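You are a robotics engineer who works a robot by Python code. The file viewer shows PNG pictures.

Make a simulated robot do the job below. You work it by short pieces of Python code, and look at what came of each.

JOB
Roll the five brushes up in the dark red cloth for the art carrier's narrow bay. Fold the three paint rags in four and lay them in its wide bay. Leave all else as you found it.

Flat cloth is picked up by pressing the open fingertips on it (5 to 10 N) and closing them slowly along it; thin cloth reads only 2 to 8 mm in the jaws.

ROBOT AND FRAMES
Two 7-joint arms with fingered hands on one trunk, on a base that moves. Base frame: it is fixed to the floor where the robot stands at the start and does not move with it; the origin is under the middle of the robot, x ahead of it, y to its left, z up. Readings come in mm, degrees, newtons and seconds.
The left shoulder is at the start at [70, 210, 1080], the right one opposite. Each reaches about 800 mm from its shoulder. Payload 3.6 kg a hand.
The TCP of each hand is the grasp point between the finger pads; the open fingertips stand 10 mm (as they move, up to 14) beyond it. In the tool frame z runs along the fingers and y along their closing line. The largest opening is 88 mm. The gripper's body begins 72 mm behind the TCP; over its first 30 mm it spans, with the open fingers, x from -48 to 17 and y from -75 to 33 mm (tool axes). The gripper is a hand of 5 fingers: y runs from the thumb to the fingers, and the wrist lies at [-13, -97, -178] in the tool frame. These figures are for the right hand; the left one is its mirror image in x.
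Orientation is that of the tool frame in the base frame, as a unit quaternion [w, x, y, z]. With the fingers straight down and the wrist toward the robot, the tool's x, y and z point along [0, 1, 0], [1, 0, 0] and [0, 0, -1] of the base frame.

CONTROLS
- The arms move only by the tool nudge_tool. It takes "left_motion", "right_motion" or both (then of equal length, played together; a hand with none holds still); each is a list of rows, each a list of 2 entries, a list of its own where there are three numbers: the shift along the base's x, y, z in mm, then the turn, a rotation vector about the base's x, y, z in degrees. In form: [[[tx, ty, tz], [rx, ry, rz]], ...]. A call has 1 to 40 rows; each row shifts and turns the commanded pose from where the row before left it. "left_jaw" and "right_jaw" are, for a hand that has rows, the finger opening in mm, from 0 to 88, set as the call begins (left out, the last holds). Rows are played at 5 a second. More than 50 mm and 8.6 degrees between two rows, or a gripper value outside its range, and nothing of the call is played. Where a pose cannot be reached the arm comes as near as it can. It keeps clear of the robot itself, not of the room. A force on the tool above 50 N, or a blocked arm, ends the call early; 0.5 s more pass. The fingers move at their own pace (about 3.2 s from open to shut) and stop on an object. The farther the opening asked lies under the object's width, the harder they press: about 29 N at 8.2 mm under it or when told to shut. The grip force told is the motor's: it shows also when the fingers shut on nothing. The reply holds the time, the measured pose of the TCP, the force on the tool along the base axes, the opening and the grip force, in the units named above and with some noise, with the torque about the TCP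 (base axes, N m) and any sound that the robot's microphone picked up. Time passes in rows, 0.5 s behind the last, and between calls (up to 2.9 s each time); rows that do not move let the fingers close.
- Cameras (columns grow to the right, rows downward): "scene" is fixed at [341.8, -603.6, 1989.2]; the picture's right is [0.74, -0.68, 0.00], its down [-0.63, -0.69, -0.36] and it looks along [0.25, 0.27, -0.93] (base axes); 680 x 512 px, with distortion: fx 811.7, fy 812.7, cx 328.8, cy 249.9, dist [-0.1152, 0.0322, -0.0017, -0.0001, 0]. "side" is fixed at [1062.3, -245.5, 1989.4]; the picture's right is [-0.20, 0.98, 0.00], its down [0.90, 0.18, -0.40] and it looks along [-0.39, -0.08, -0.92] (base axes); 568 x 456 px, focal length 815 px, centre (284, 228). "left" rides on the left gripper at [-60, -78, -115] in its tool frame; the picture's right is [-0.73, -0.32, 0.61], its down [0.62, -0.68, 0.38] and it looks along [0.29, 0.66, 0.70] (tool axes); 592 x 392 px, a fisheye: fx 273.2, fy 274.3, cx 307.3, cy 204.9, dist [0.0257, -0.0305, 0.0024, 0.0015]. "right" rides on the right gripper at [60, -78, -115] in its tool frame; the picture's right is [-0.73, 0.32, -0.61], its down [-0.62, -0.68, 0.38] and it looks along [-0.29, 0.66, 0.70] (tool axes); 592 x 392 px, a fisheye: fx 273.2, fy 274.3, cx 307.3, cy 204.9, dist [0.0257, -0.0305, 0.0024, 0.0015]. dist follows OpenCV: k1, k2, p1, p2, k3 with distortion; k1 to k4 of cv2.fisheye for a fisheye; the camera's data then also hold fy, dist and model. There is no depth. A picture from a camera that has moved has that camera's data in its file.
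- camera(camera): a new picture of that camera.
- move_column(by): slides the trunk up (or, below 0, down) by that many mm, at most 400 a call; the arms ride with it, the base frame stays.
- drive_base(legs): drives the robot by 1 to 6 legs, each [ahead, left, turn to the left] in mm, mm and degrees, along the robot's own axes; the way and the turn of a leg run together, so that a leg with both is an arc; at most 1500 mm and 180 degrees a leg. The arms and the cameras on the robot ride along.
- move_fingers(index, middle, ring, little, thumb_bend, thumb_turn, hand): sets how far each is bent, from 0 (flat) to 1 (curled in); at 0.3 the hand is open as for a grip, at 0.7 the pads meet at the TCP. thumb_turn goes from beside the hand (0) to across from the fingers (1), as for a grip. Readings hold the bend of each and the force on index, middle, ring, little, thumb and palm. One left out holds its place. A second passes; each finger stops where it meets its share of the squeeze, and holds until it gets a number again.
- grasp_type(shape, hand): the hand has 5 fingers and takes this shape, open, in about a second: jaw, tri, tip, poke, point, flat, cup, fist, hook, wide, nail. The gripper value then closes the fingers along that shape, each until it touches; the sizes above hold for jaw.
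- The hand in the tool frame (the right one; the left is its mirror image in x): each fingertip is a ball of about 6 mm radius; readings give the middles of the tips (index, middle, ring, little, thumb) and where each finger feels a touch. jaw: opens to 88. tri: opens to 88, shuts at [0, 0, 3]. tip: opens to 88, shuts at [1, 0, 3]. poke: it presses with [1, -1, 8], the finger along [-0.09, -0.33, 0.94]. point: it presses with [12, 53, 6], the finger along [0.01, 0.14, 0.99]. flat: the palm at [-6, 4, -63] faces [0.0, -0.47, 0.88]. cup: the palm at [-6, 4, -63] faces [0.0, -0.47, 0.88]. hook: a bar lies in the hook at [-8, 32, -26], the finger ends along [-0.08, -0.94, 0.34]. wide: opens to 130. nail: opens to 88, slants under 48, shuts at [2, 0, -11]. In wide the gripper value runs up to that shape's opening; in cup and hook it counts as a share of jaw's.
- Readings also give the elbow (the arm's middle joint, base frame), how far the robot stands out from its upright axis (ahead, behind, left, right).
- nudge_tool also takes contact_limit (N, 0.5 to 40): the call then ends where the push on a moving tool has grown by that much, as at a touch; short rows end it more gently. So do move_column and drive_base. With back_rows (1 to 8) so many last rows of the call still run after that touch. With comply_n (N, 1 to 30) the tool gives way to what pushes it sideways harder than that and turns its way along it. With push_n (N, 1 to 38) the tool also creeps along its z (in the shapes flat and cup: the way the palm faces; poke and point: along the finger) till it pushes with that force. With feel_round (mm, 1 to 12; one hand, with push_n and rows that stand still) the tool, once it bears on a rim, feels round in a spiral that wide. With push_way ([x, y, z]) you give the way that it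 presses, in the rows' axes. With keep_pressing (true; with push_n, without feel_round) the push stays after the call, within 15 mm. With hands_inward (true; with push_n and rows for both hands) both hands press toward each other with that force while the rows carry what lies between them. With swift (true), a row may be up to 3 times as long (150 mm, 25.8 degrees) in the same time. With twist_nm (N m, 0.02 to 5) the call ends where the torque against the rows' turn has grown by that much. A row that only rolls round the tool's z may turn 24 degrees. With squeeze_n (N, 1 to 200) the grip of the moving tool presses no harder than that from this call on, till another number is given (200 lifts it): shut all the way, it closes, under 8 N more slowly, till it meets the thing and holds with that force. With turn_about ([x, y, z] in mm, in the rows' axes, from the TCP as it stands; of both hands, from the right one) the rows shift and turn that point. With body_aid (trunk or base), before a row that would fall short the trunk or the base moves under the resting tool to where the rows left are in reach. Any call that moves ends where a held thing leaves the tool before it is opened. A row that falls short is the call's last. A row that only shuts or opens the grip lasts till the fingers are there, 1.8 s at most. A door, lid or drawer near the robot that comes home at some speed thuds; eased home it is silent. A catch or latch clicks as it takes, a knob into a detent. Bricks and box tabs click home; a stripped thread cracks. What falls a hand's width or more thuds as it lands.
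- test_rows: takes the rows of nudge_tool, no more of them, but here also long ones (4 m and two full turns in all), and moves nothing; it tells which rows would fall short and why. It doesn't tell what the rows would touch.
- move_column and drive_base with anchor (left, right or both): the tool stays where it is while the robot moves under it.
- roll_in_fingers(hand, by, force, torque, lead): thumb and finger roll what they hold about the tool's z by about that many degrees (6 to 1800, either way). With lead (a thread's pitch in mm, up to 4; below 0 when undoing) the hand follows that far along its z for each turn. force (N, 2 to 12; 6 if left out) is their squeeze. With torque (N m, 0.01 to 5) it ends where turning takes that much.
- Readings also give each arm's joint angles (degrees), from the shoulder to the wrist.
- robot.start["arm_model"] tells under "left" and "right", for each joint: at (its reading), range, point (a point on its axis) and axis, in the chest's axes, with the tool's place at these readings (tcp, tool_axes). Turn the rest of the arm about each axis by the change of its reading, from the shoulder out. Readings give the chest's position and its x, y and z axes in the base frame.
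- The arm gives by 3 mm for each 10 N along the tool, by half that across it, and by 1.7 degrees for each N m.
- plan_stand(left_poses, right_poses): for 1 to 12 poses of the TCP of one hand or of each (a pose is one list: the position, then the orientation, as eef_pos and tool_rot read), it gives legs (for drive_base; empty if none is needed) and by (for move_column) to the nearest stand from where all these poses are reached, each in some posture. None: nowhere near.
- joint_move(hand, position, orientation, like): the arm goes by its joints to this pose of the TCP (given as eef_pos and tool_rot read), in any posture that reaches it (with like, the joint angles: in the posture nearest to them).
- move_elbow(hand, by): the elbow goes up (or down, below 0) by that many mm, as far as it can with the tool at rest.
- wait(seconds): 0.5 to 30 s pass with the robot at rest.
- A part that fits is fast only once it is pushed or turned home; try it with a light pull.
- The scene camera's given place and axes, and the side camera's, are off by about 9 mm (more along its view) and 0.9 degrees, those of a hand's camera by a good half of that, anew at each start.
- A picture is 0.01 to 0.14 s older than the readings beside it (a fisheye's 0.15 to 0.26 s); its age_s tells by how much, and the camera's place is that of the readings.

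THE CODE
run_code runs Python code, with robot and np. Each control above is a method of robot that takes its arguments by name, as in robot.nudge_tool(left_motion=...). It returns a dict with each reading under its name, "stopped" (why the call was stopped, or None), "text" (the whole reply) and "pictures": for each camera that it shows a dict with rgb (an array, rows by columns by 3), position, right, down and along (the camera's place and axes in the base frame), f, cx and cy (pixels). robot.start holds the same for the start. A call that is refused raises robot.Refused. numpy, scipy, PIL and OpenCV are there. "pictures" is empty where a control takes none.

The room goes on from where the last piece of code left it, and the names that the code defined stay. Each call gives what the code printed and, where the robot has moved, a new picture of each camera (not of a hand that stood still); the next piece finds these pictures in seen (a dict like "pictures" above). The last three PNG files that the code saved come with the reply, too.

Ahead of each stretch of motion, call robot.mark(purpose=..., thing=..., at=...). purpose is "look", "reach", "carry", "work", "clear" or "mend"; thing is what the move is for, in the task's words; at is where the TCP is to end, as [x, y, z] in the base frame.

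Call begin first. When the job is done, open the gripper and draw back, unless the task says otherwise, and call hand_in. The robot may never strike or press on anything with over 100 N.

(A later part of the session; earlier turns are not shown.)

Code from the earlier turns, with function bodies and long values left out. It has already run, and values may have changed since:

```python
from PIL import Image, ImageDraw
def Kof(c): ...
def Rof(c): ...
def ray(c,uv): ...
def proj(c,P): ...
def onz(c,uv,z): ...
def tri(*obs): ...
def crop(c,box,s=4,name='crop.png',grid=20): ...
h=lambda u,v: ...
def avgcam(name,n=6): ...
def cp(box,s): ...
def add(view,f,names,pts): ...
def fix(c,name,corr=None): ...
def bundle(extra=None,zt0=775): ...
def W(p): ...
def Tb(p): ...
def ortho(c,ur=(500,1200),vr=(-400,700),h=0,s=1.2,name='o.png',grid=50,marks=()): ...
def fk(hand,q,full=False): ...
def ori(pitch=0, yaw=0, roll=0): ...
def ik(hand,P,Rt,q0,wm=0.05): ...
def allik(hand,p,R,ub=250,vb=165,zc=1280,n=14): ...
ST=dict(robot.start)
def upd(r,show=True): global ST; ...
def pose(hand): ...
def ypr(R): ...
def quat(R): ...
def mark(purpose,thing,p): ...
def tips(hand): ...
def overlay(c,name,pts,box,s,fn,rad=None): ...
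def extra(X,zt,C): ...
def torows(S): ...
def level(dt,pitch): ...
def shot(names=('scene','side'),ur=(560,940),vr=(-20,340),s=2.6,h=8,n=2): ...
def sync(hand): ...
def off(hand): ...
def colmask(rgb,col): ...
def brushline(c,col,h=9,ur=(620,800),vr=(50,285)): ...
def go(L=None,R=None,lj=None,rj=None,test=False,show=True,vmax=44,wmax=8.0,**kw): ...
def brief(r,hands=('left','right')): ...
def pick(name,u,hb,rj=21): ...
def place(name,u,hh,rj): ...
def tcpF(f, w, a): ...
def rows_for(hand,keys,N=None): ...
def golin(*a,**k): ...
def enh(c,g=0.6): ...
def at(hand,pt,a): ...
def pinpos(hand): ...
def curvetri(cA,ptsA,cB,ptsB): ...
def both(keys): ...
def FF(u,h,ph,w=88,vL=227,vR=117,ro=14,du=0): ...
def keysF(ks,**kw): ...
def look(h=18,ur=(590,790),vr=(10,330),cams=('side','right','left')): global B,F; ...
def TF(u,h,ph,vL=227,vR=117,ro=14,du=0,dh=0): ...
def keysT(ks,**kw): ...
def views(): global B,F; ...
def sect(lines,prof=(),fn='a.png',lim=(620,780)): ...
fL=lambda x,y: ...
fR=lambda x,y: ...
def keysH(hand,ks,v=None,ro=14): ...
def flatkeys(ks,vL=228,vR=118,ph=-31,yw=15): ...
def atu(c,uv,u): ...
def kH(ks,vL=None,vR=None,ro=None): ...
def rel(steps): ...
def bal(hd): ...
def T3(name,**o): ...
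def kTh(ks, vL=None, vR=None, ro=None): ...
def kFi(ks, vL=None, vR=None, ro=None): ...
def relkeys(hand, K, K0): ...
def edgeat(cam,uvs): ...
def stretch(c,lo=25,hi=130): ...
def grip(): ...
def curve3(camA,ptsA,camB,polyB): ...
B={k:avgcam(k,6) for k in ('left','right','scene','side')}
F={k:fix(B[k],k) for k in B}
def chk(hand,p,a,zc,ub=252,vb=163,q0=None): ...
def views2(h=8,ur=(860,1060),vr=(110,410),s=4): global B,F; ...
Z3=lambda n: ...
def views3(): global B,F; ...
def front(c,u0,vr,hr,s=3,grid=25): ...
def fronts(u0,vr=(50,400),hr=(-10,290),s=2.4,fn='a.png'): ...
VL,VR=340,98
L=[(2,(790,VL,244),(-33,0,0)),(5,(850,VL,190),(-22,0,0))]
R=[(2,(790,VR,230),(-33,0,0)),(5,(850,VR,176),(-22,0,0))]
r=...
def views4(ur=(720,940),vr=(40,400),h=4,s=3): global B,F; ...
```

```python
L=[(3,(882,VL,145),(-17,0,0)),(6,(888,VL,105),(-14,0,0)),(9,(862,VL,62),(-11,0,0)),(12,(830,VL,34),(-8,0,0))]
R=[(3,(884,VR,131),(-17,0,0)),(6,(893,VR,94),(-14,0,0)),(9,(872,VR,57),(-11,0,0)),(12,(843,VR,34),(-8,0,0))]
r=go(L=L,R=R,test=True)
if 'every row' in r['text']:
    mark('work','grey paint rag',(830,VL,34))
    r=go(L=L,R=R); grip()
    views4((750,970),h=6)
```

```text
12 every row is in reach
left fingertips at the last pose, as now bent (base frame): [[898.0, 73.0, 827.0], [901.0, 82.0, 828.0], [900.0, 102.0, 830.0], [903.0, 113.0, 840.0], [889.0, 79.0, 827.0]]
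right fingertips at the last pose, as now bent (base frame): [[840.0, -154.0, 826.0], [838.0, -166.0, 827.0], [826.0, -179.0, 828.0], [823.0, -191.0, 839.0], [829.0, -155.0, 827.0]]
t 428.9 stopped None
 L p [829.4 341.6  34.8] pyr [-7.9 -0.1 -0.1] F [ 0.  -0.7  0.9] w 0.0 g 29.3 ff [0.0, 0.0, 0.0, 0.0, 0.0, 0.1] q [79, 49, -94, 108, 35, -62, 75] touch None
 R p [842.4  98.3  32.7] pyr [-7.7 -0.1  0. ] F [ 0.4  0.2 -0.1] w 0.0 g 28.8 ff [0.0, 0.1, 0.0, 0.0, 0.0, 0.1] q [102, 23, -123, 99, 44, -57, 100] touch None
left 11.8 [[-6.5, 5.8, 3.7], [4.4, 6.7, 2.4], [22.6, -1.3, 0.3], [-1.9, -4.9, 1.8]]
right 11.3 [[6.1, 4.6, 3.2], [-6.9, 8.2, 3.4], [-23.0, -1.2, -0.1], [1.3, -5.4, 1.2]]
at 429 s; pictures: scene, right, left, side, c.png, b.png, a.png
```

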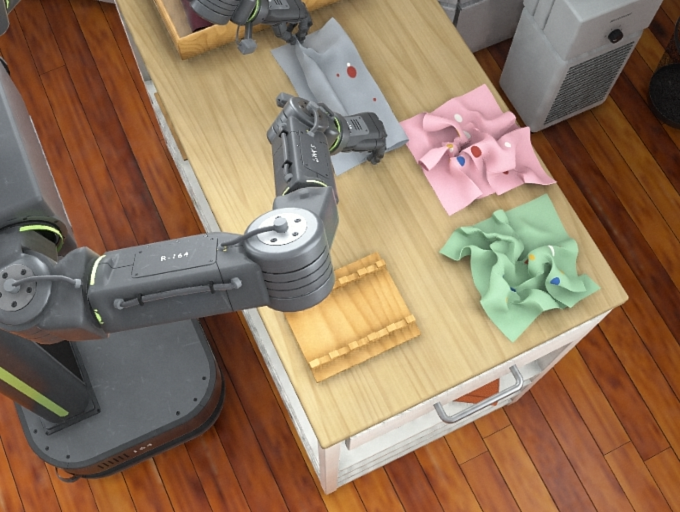

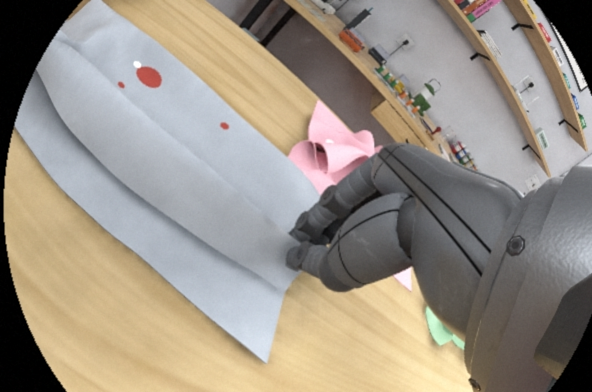

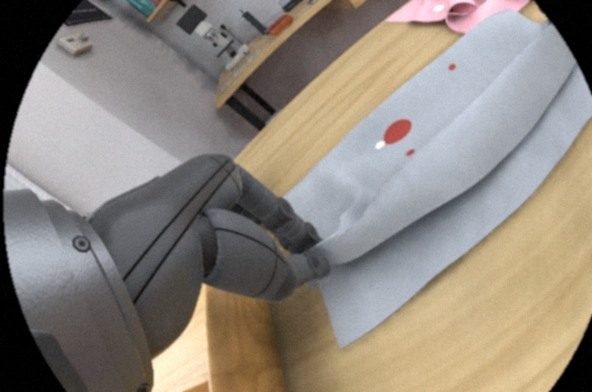

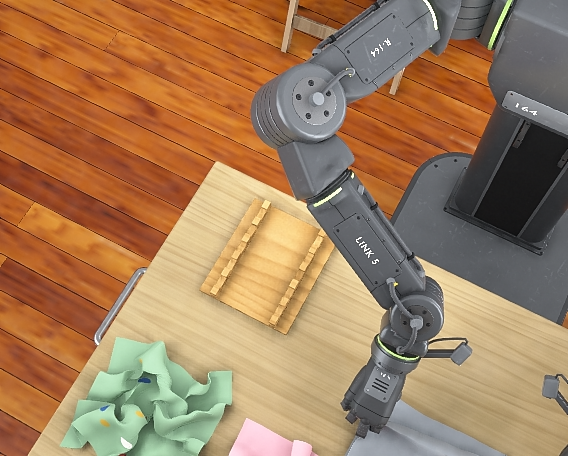

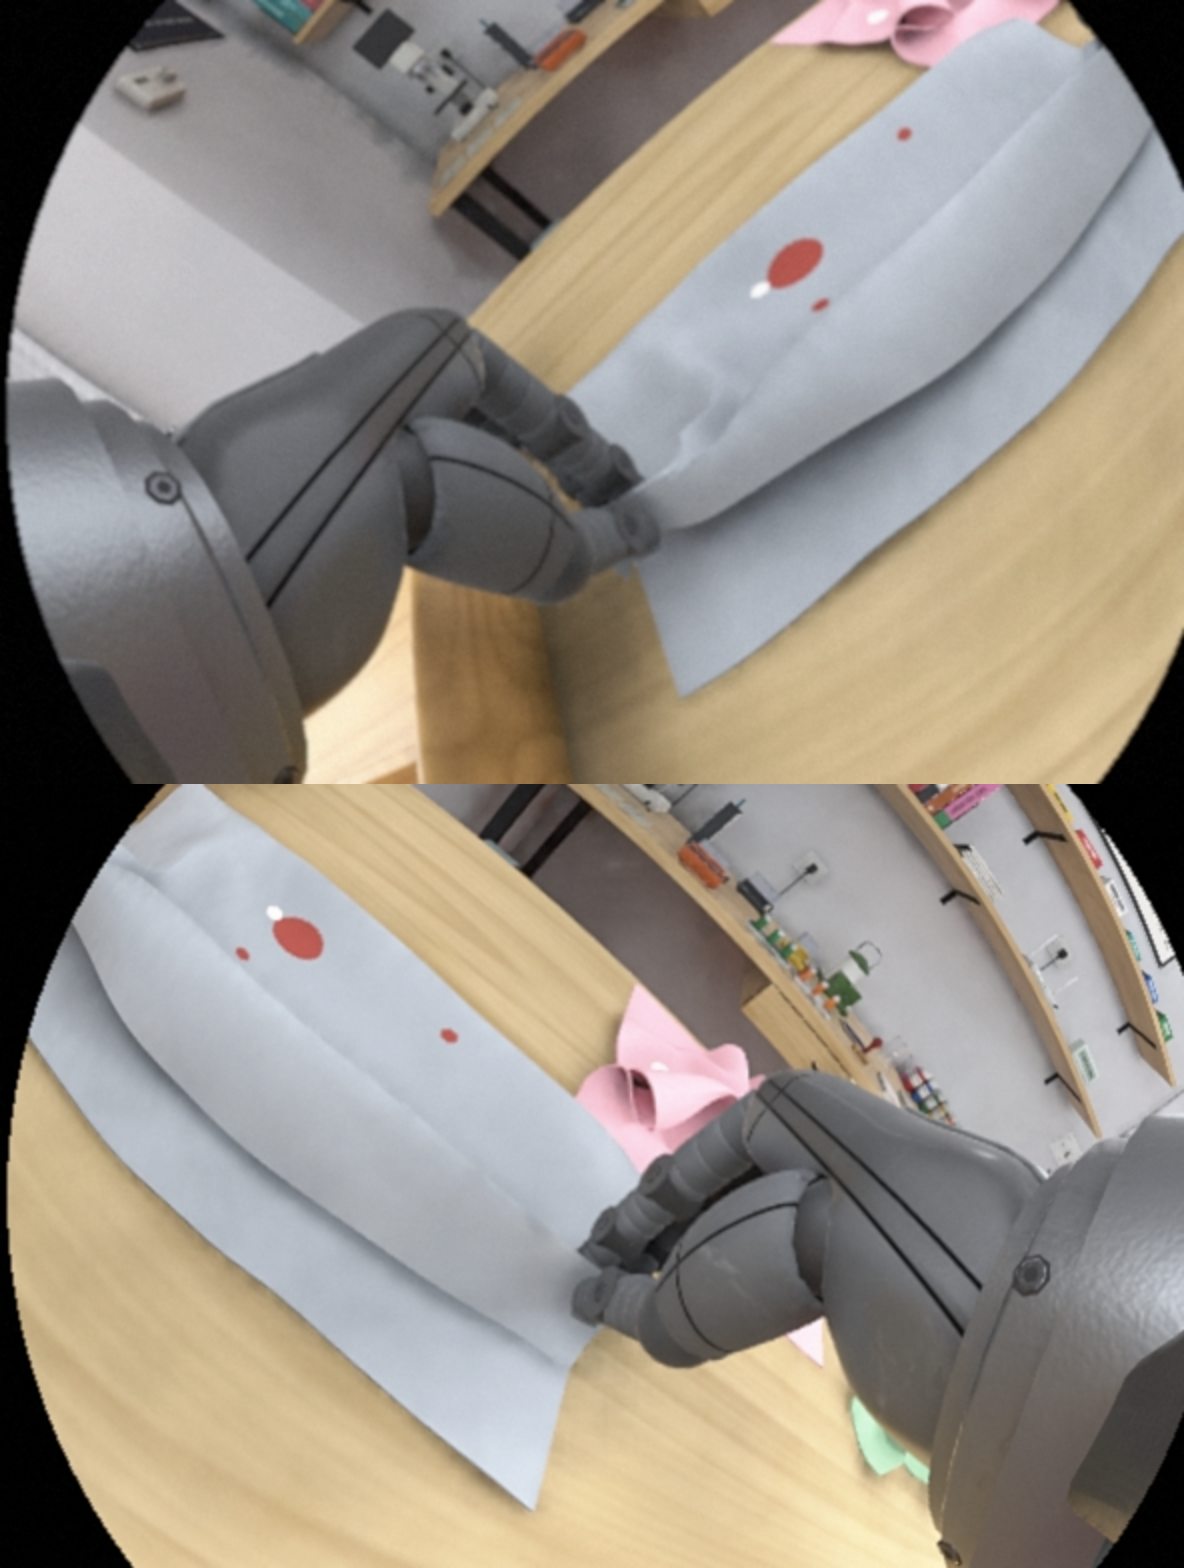

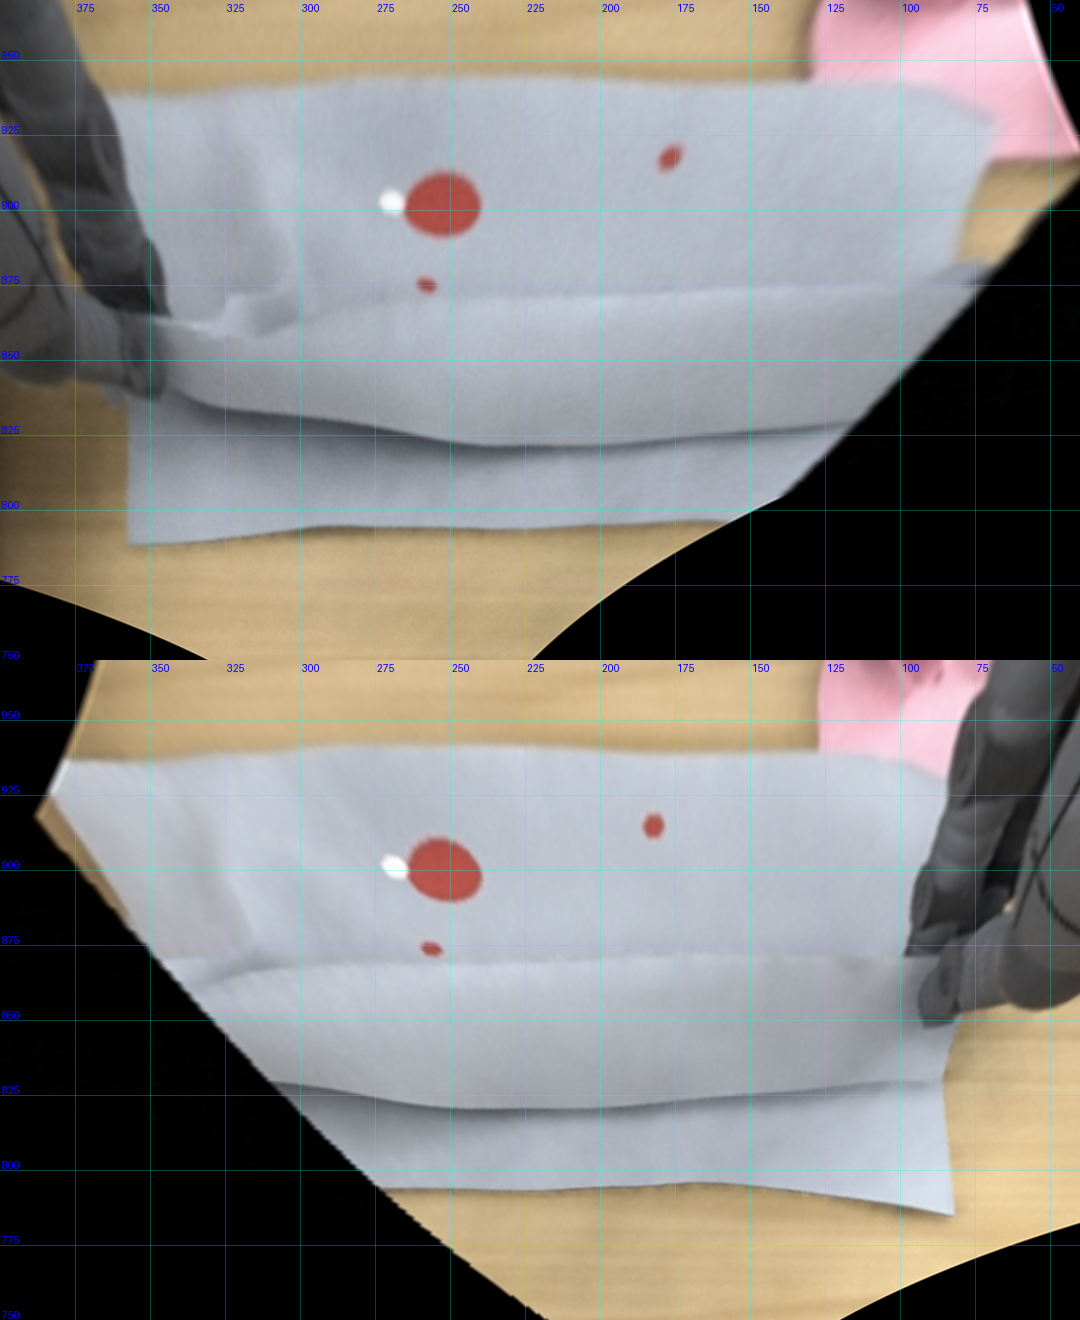

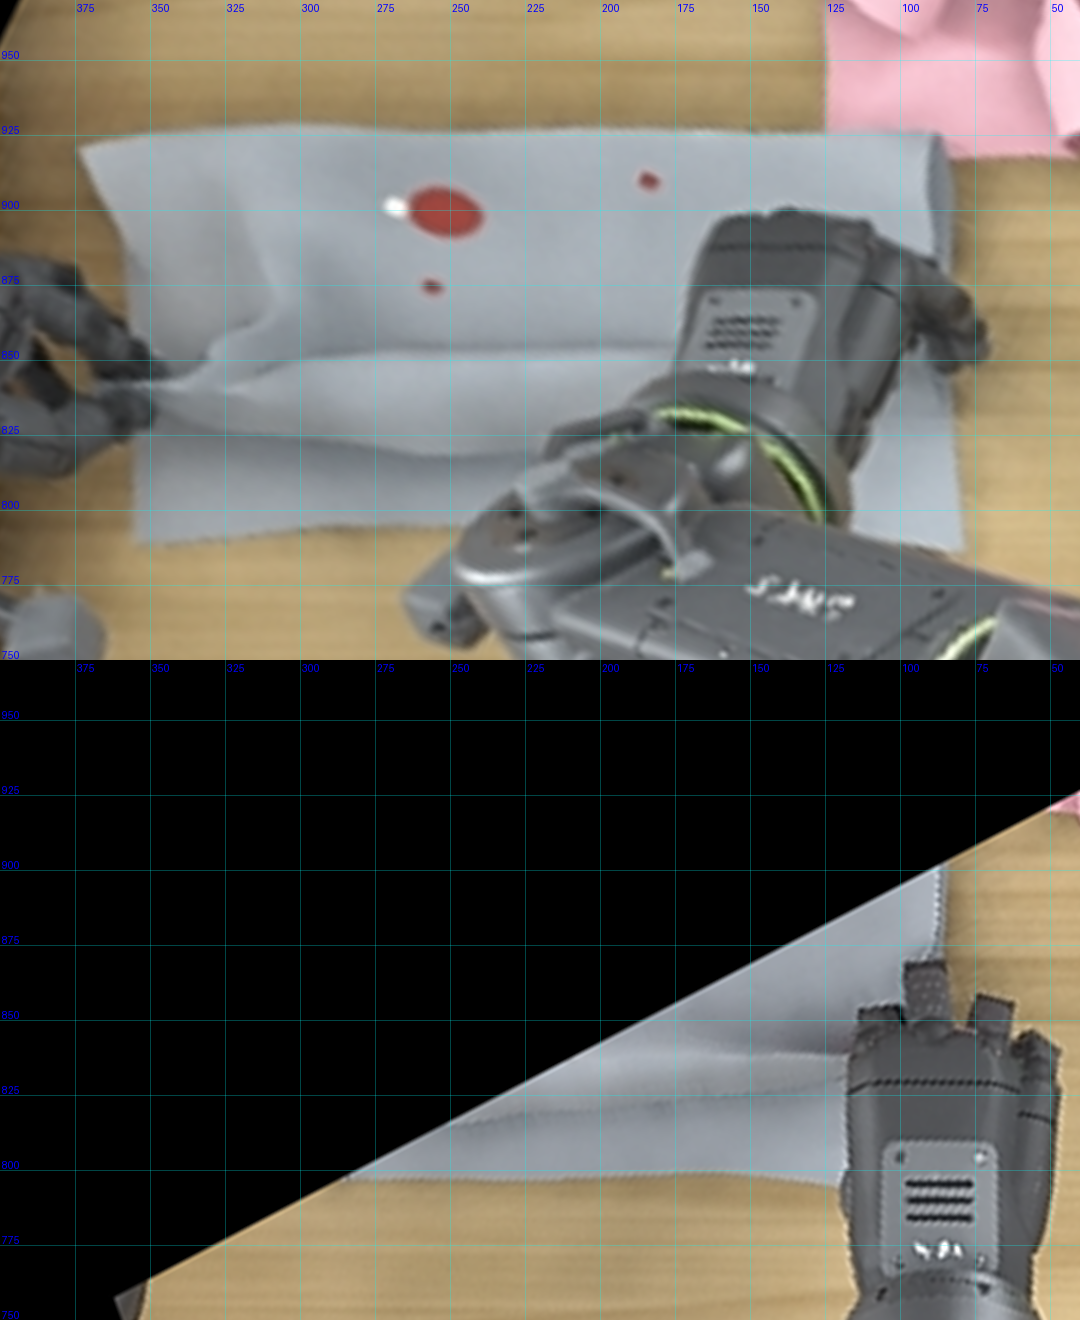

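```python
L=[(4,(816,VL+2,21),(-8,0,0))]; R=[(4,(829,VR-2,21),(-8,0,0))]
r=go(L=L,R=R)
views4((750,970),h=6); im1=Image.open('b.png').copy()
mark('clear','grey paint rag',(806,VL+2,21))
L=[(7,(806,VL+2,21),(-8,0,0))]; R=[(7,(820,VR-2,21),(-8,0,0))]
r=go(L=L,R=R,lj=36,rj=36); grip()
views4((750,970),h=6); im1.save('a.png')
```

```text
t 430.2 stopped None
 L p [815.5 343.2  21.7] pyr [-7.9 -0.1  0.1] F [ 0.9 -1.8  1. ] w 0.0 g 28.9 ff [0.0, 0.1, 0.1, 0.0, 0.0, 0.0] q [77, 51, -95, 111, 32, -63, 77] touch None
 R p [828.2  96.3  20. ] pyr [-7.7 -0.1  0. ] F [ 0.4  2.2 -0.2] w 0.0 g 29.3 ff [0.0, 0.0, 0.0, 0.0, 0.1, 0.0] q [101, 24, -125, 102, 41, -58, 104] touch None
t 433.0 stopped None
 L p [805.8 344.1  21.4] pyr [-7.9 -0.1 -0.1] F [ 0.3 -0.6  0.7] w 36.5 g 0.1 ff [0.0, 0.0, 0.0, 0.0, 0.0, 0.0] q [77, 52, -95, 113, 32, -64, 78] touch None
 R p [819.5  96.   19.8] pyr [-7.7 -0.1  0. ] F [ 1.  -0.3  0.1] w 36.0 g 0.1 ff [0.0, 0.0, 0.1, 0.0, 0.0, 0.1] q [101, 24, -125, 104, 40, -59, 105] touch None
left 49.4 [[-5.6, 23.8, 2.8], [9.0, 23.8, 3.4], [23.4, 23.6, -0.2], [-0.3, -25.3, 2.4]]
right 49.3 [[5.5, 23.8, 4.5], [-8.5, 24.1, 2.4], [-22.6, 24.4, 0.3], [0.4, -25.1, 0.7]]
at 433 s; pictures: scene, right, left, side, c.png, b.png, a.png
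```

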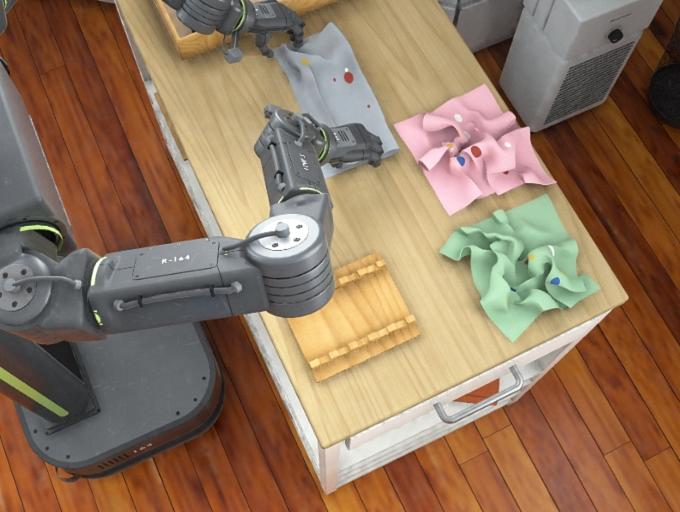

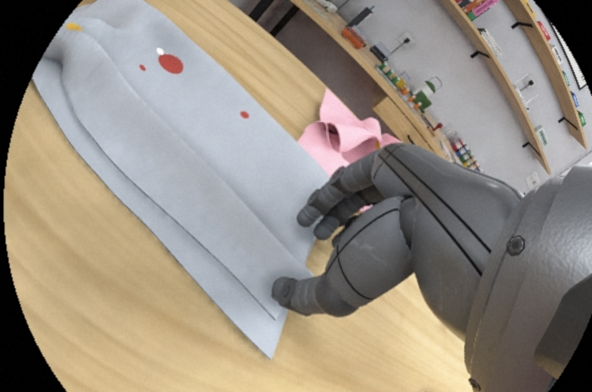

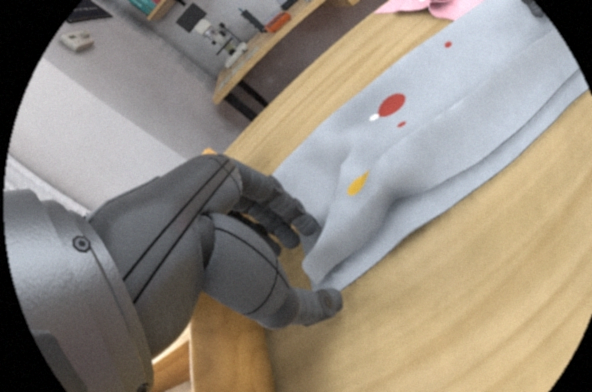

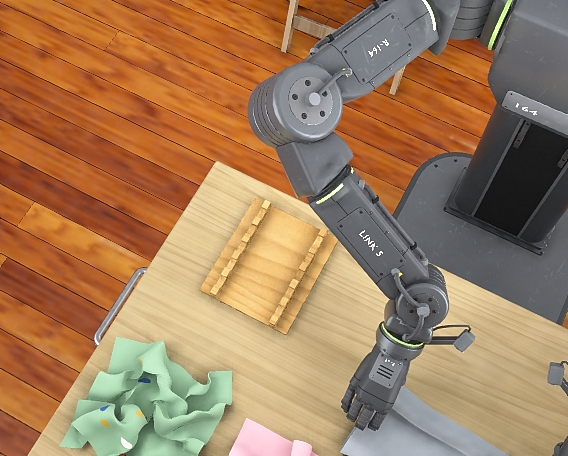

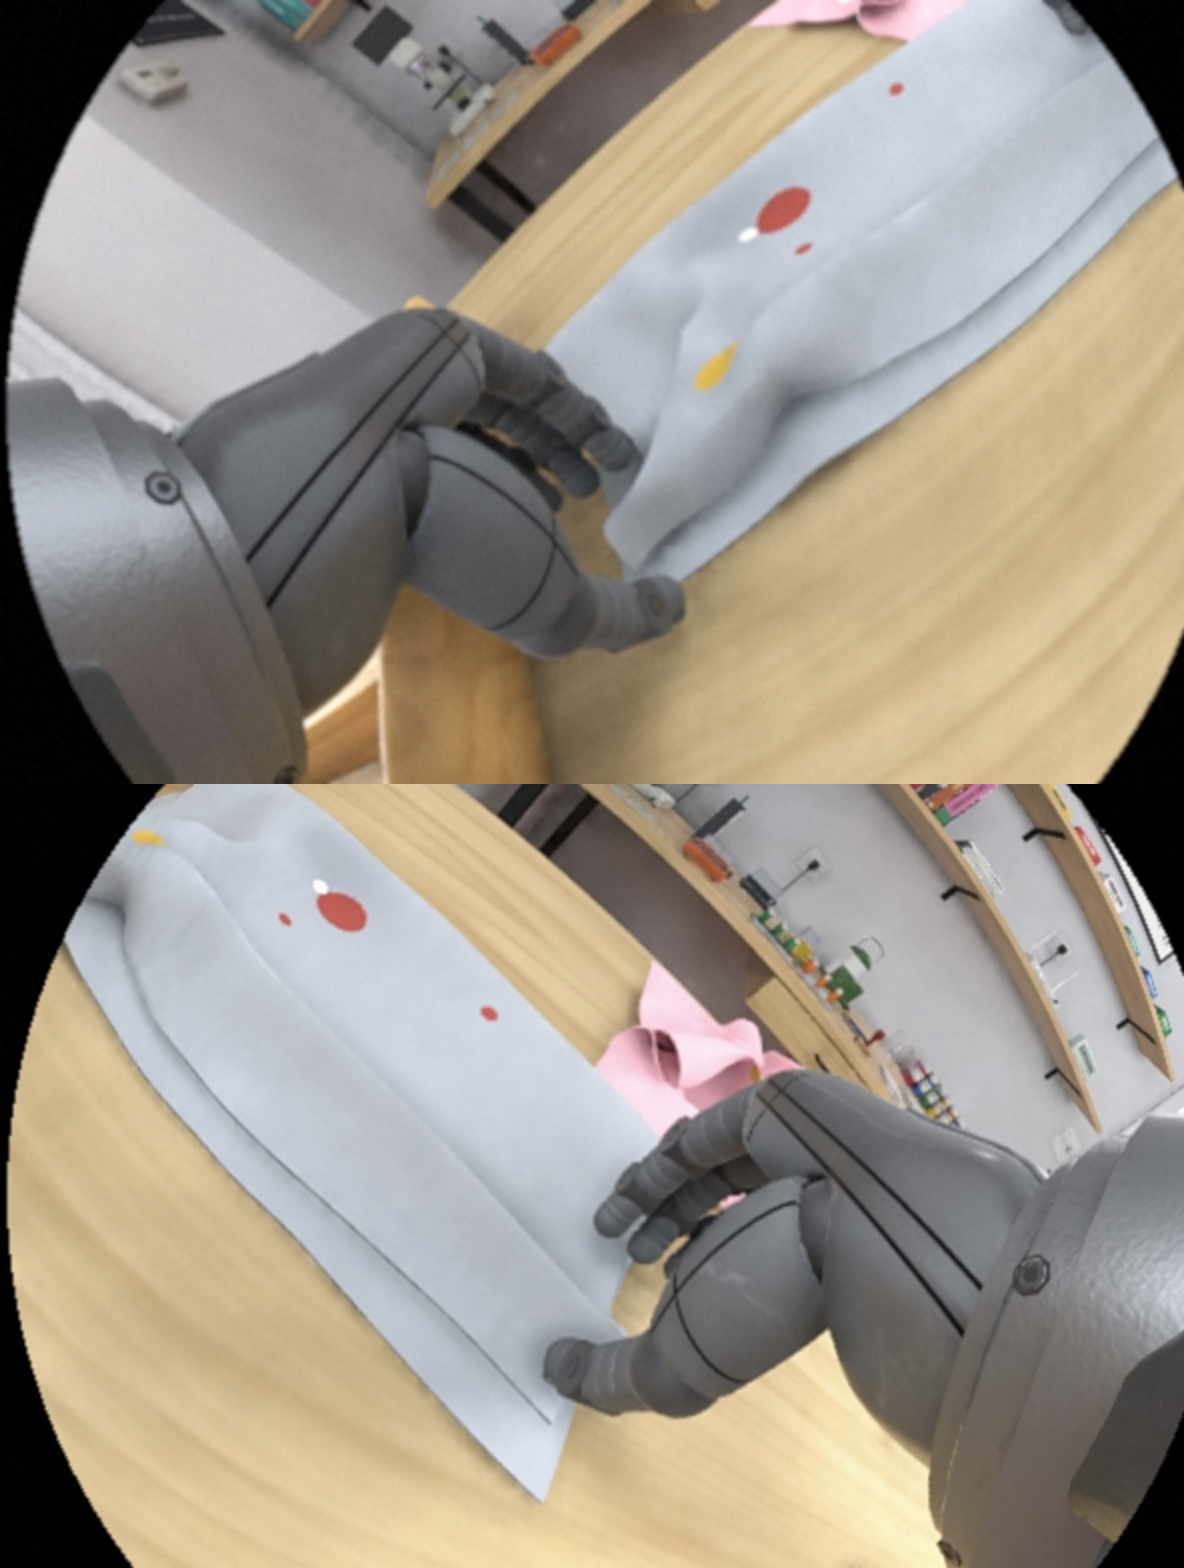

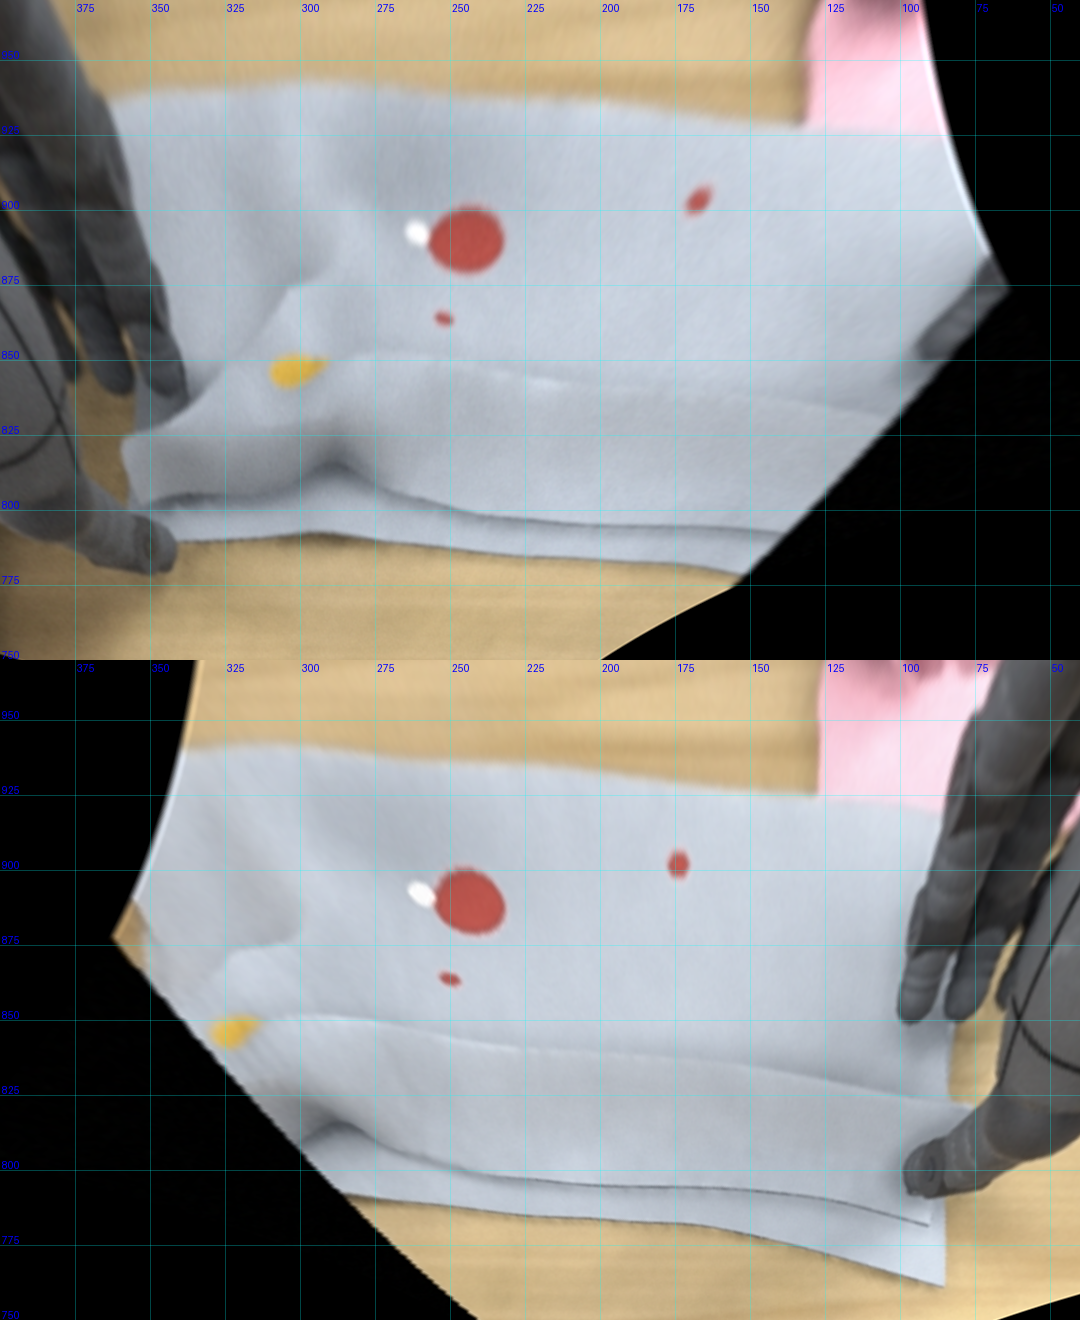

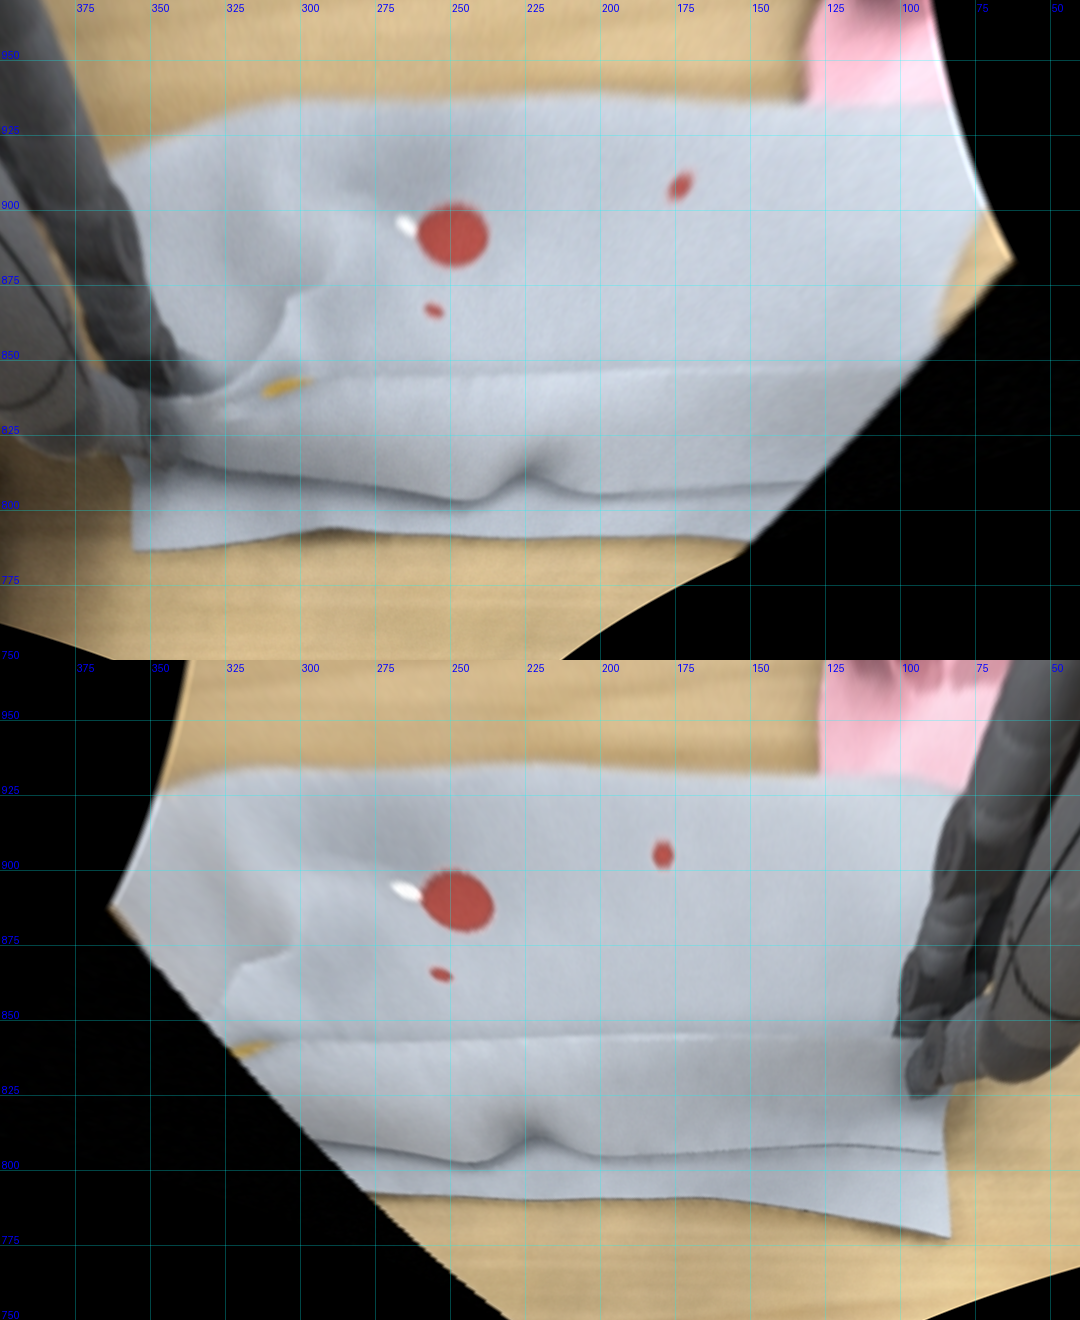

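```python
pc=(848,222); ac=(-0.5,-94,0)
L=[(2,(806,343,42),(-7,-5,0)),(9,(835,270,62),(-3,-55,0)),(15,(*pc,45),(-0.5,-92,0)),(18,(*pc,24),ac)]
R=[(2,(819,95,40),(-8,0,0)),(10,(850,0,70),(-6,0,0)),(18,(880,-45,75),(-4,0,0))]
r=go(L=L,R=R,test=True)
if 'every row' in r['text']:
    mark('reach','grey paint rag',(*pc,24))
    r=go(L=L,R=R,lj=64,rj=32); print(tips('left').round(1)); print([ (hd,Tb(ST[hd+'_elbow']).round()) for hd in ('left','right')])
    views4((740,960),h=7)
```

```text
19 every row is in reach
left fingertips at the last pose, as now bent (base frame): [[863.0, -59.0, 818.0], [876.0, -65.0, 818.0], [889.0, -70.0, 821.0], [900.0, -76.0, 831.0], [885.0, -16.0, 818.0]]
right fingertips at the last pose, as now bent (base frame): [[851.0, -307.0, 868.0], [847.0, -320.0, 868.0], [842.0, -333.0, 870.0], [840.0, -346.0, 881.0], [802.0, -297.0, 866.0]]
t 437.9 stopped None
 L p [847.7 223.2  24.3] pyr [ -0.6 -94.   -0.1] F [ 0.7 -0.4  1.6] w 63.4 g 0.0 ff [0.0, 0.1, 0.0, 0.0, 0.0, 0.0] q [78, 22, -85, 57, 115, -67, -68] touch None
 R p [879.2 -44.7  73.5] pyr [-3.8 -0.   0.2] F [-0.2 -0.2 -1.1] w 31.7 g 0.0 ff [0.0, 0.0, 0.1, 0.0, 0.0, 0.1] q [106, 43, -122, 94, 60, -46, 70] touch None
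[[839.7 185.   20.9]
 [854.  184.6  22.1]
 [867.9 184.6  23.9]
 [879.9 182.4  36.1]
 [850.9 262.3  21.7]]
[('left', array([610., 463., 236.])), ('right', array([ 557., -236.,  347.]))]
at 438 s; pictures: scene, right, left, side, c.png, b.png, a.png
```

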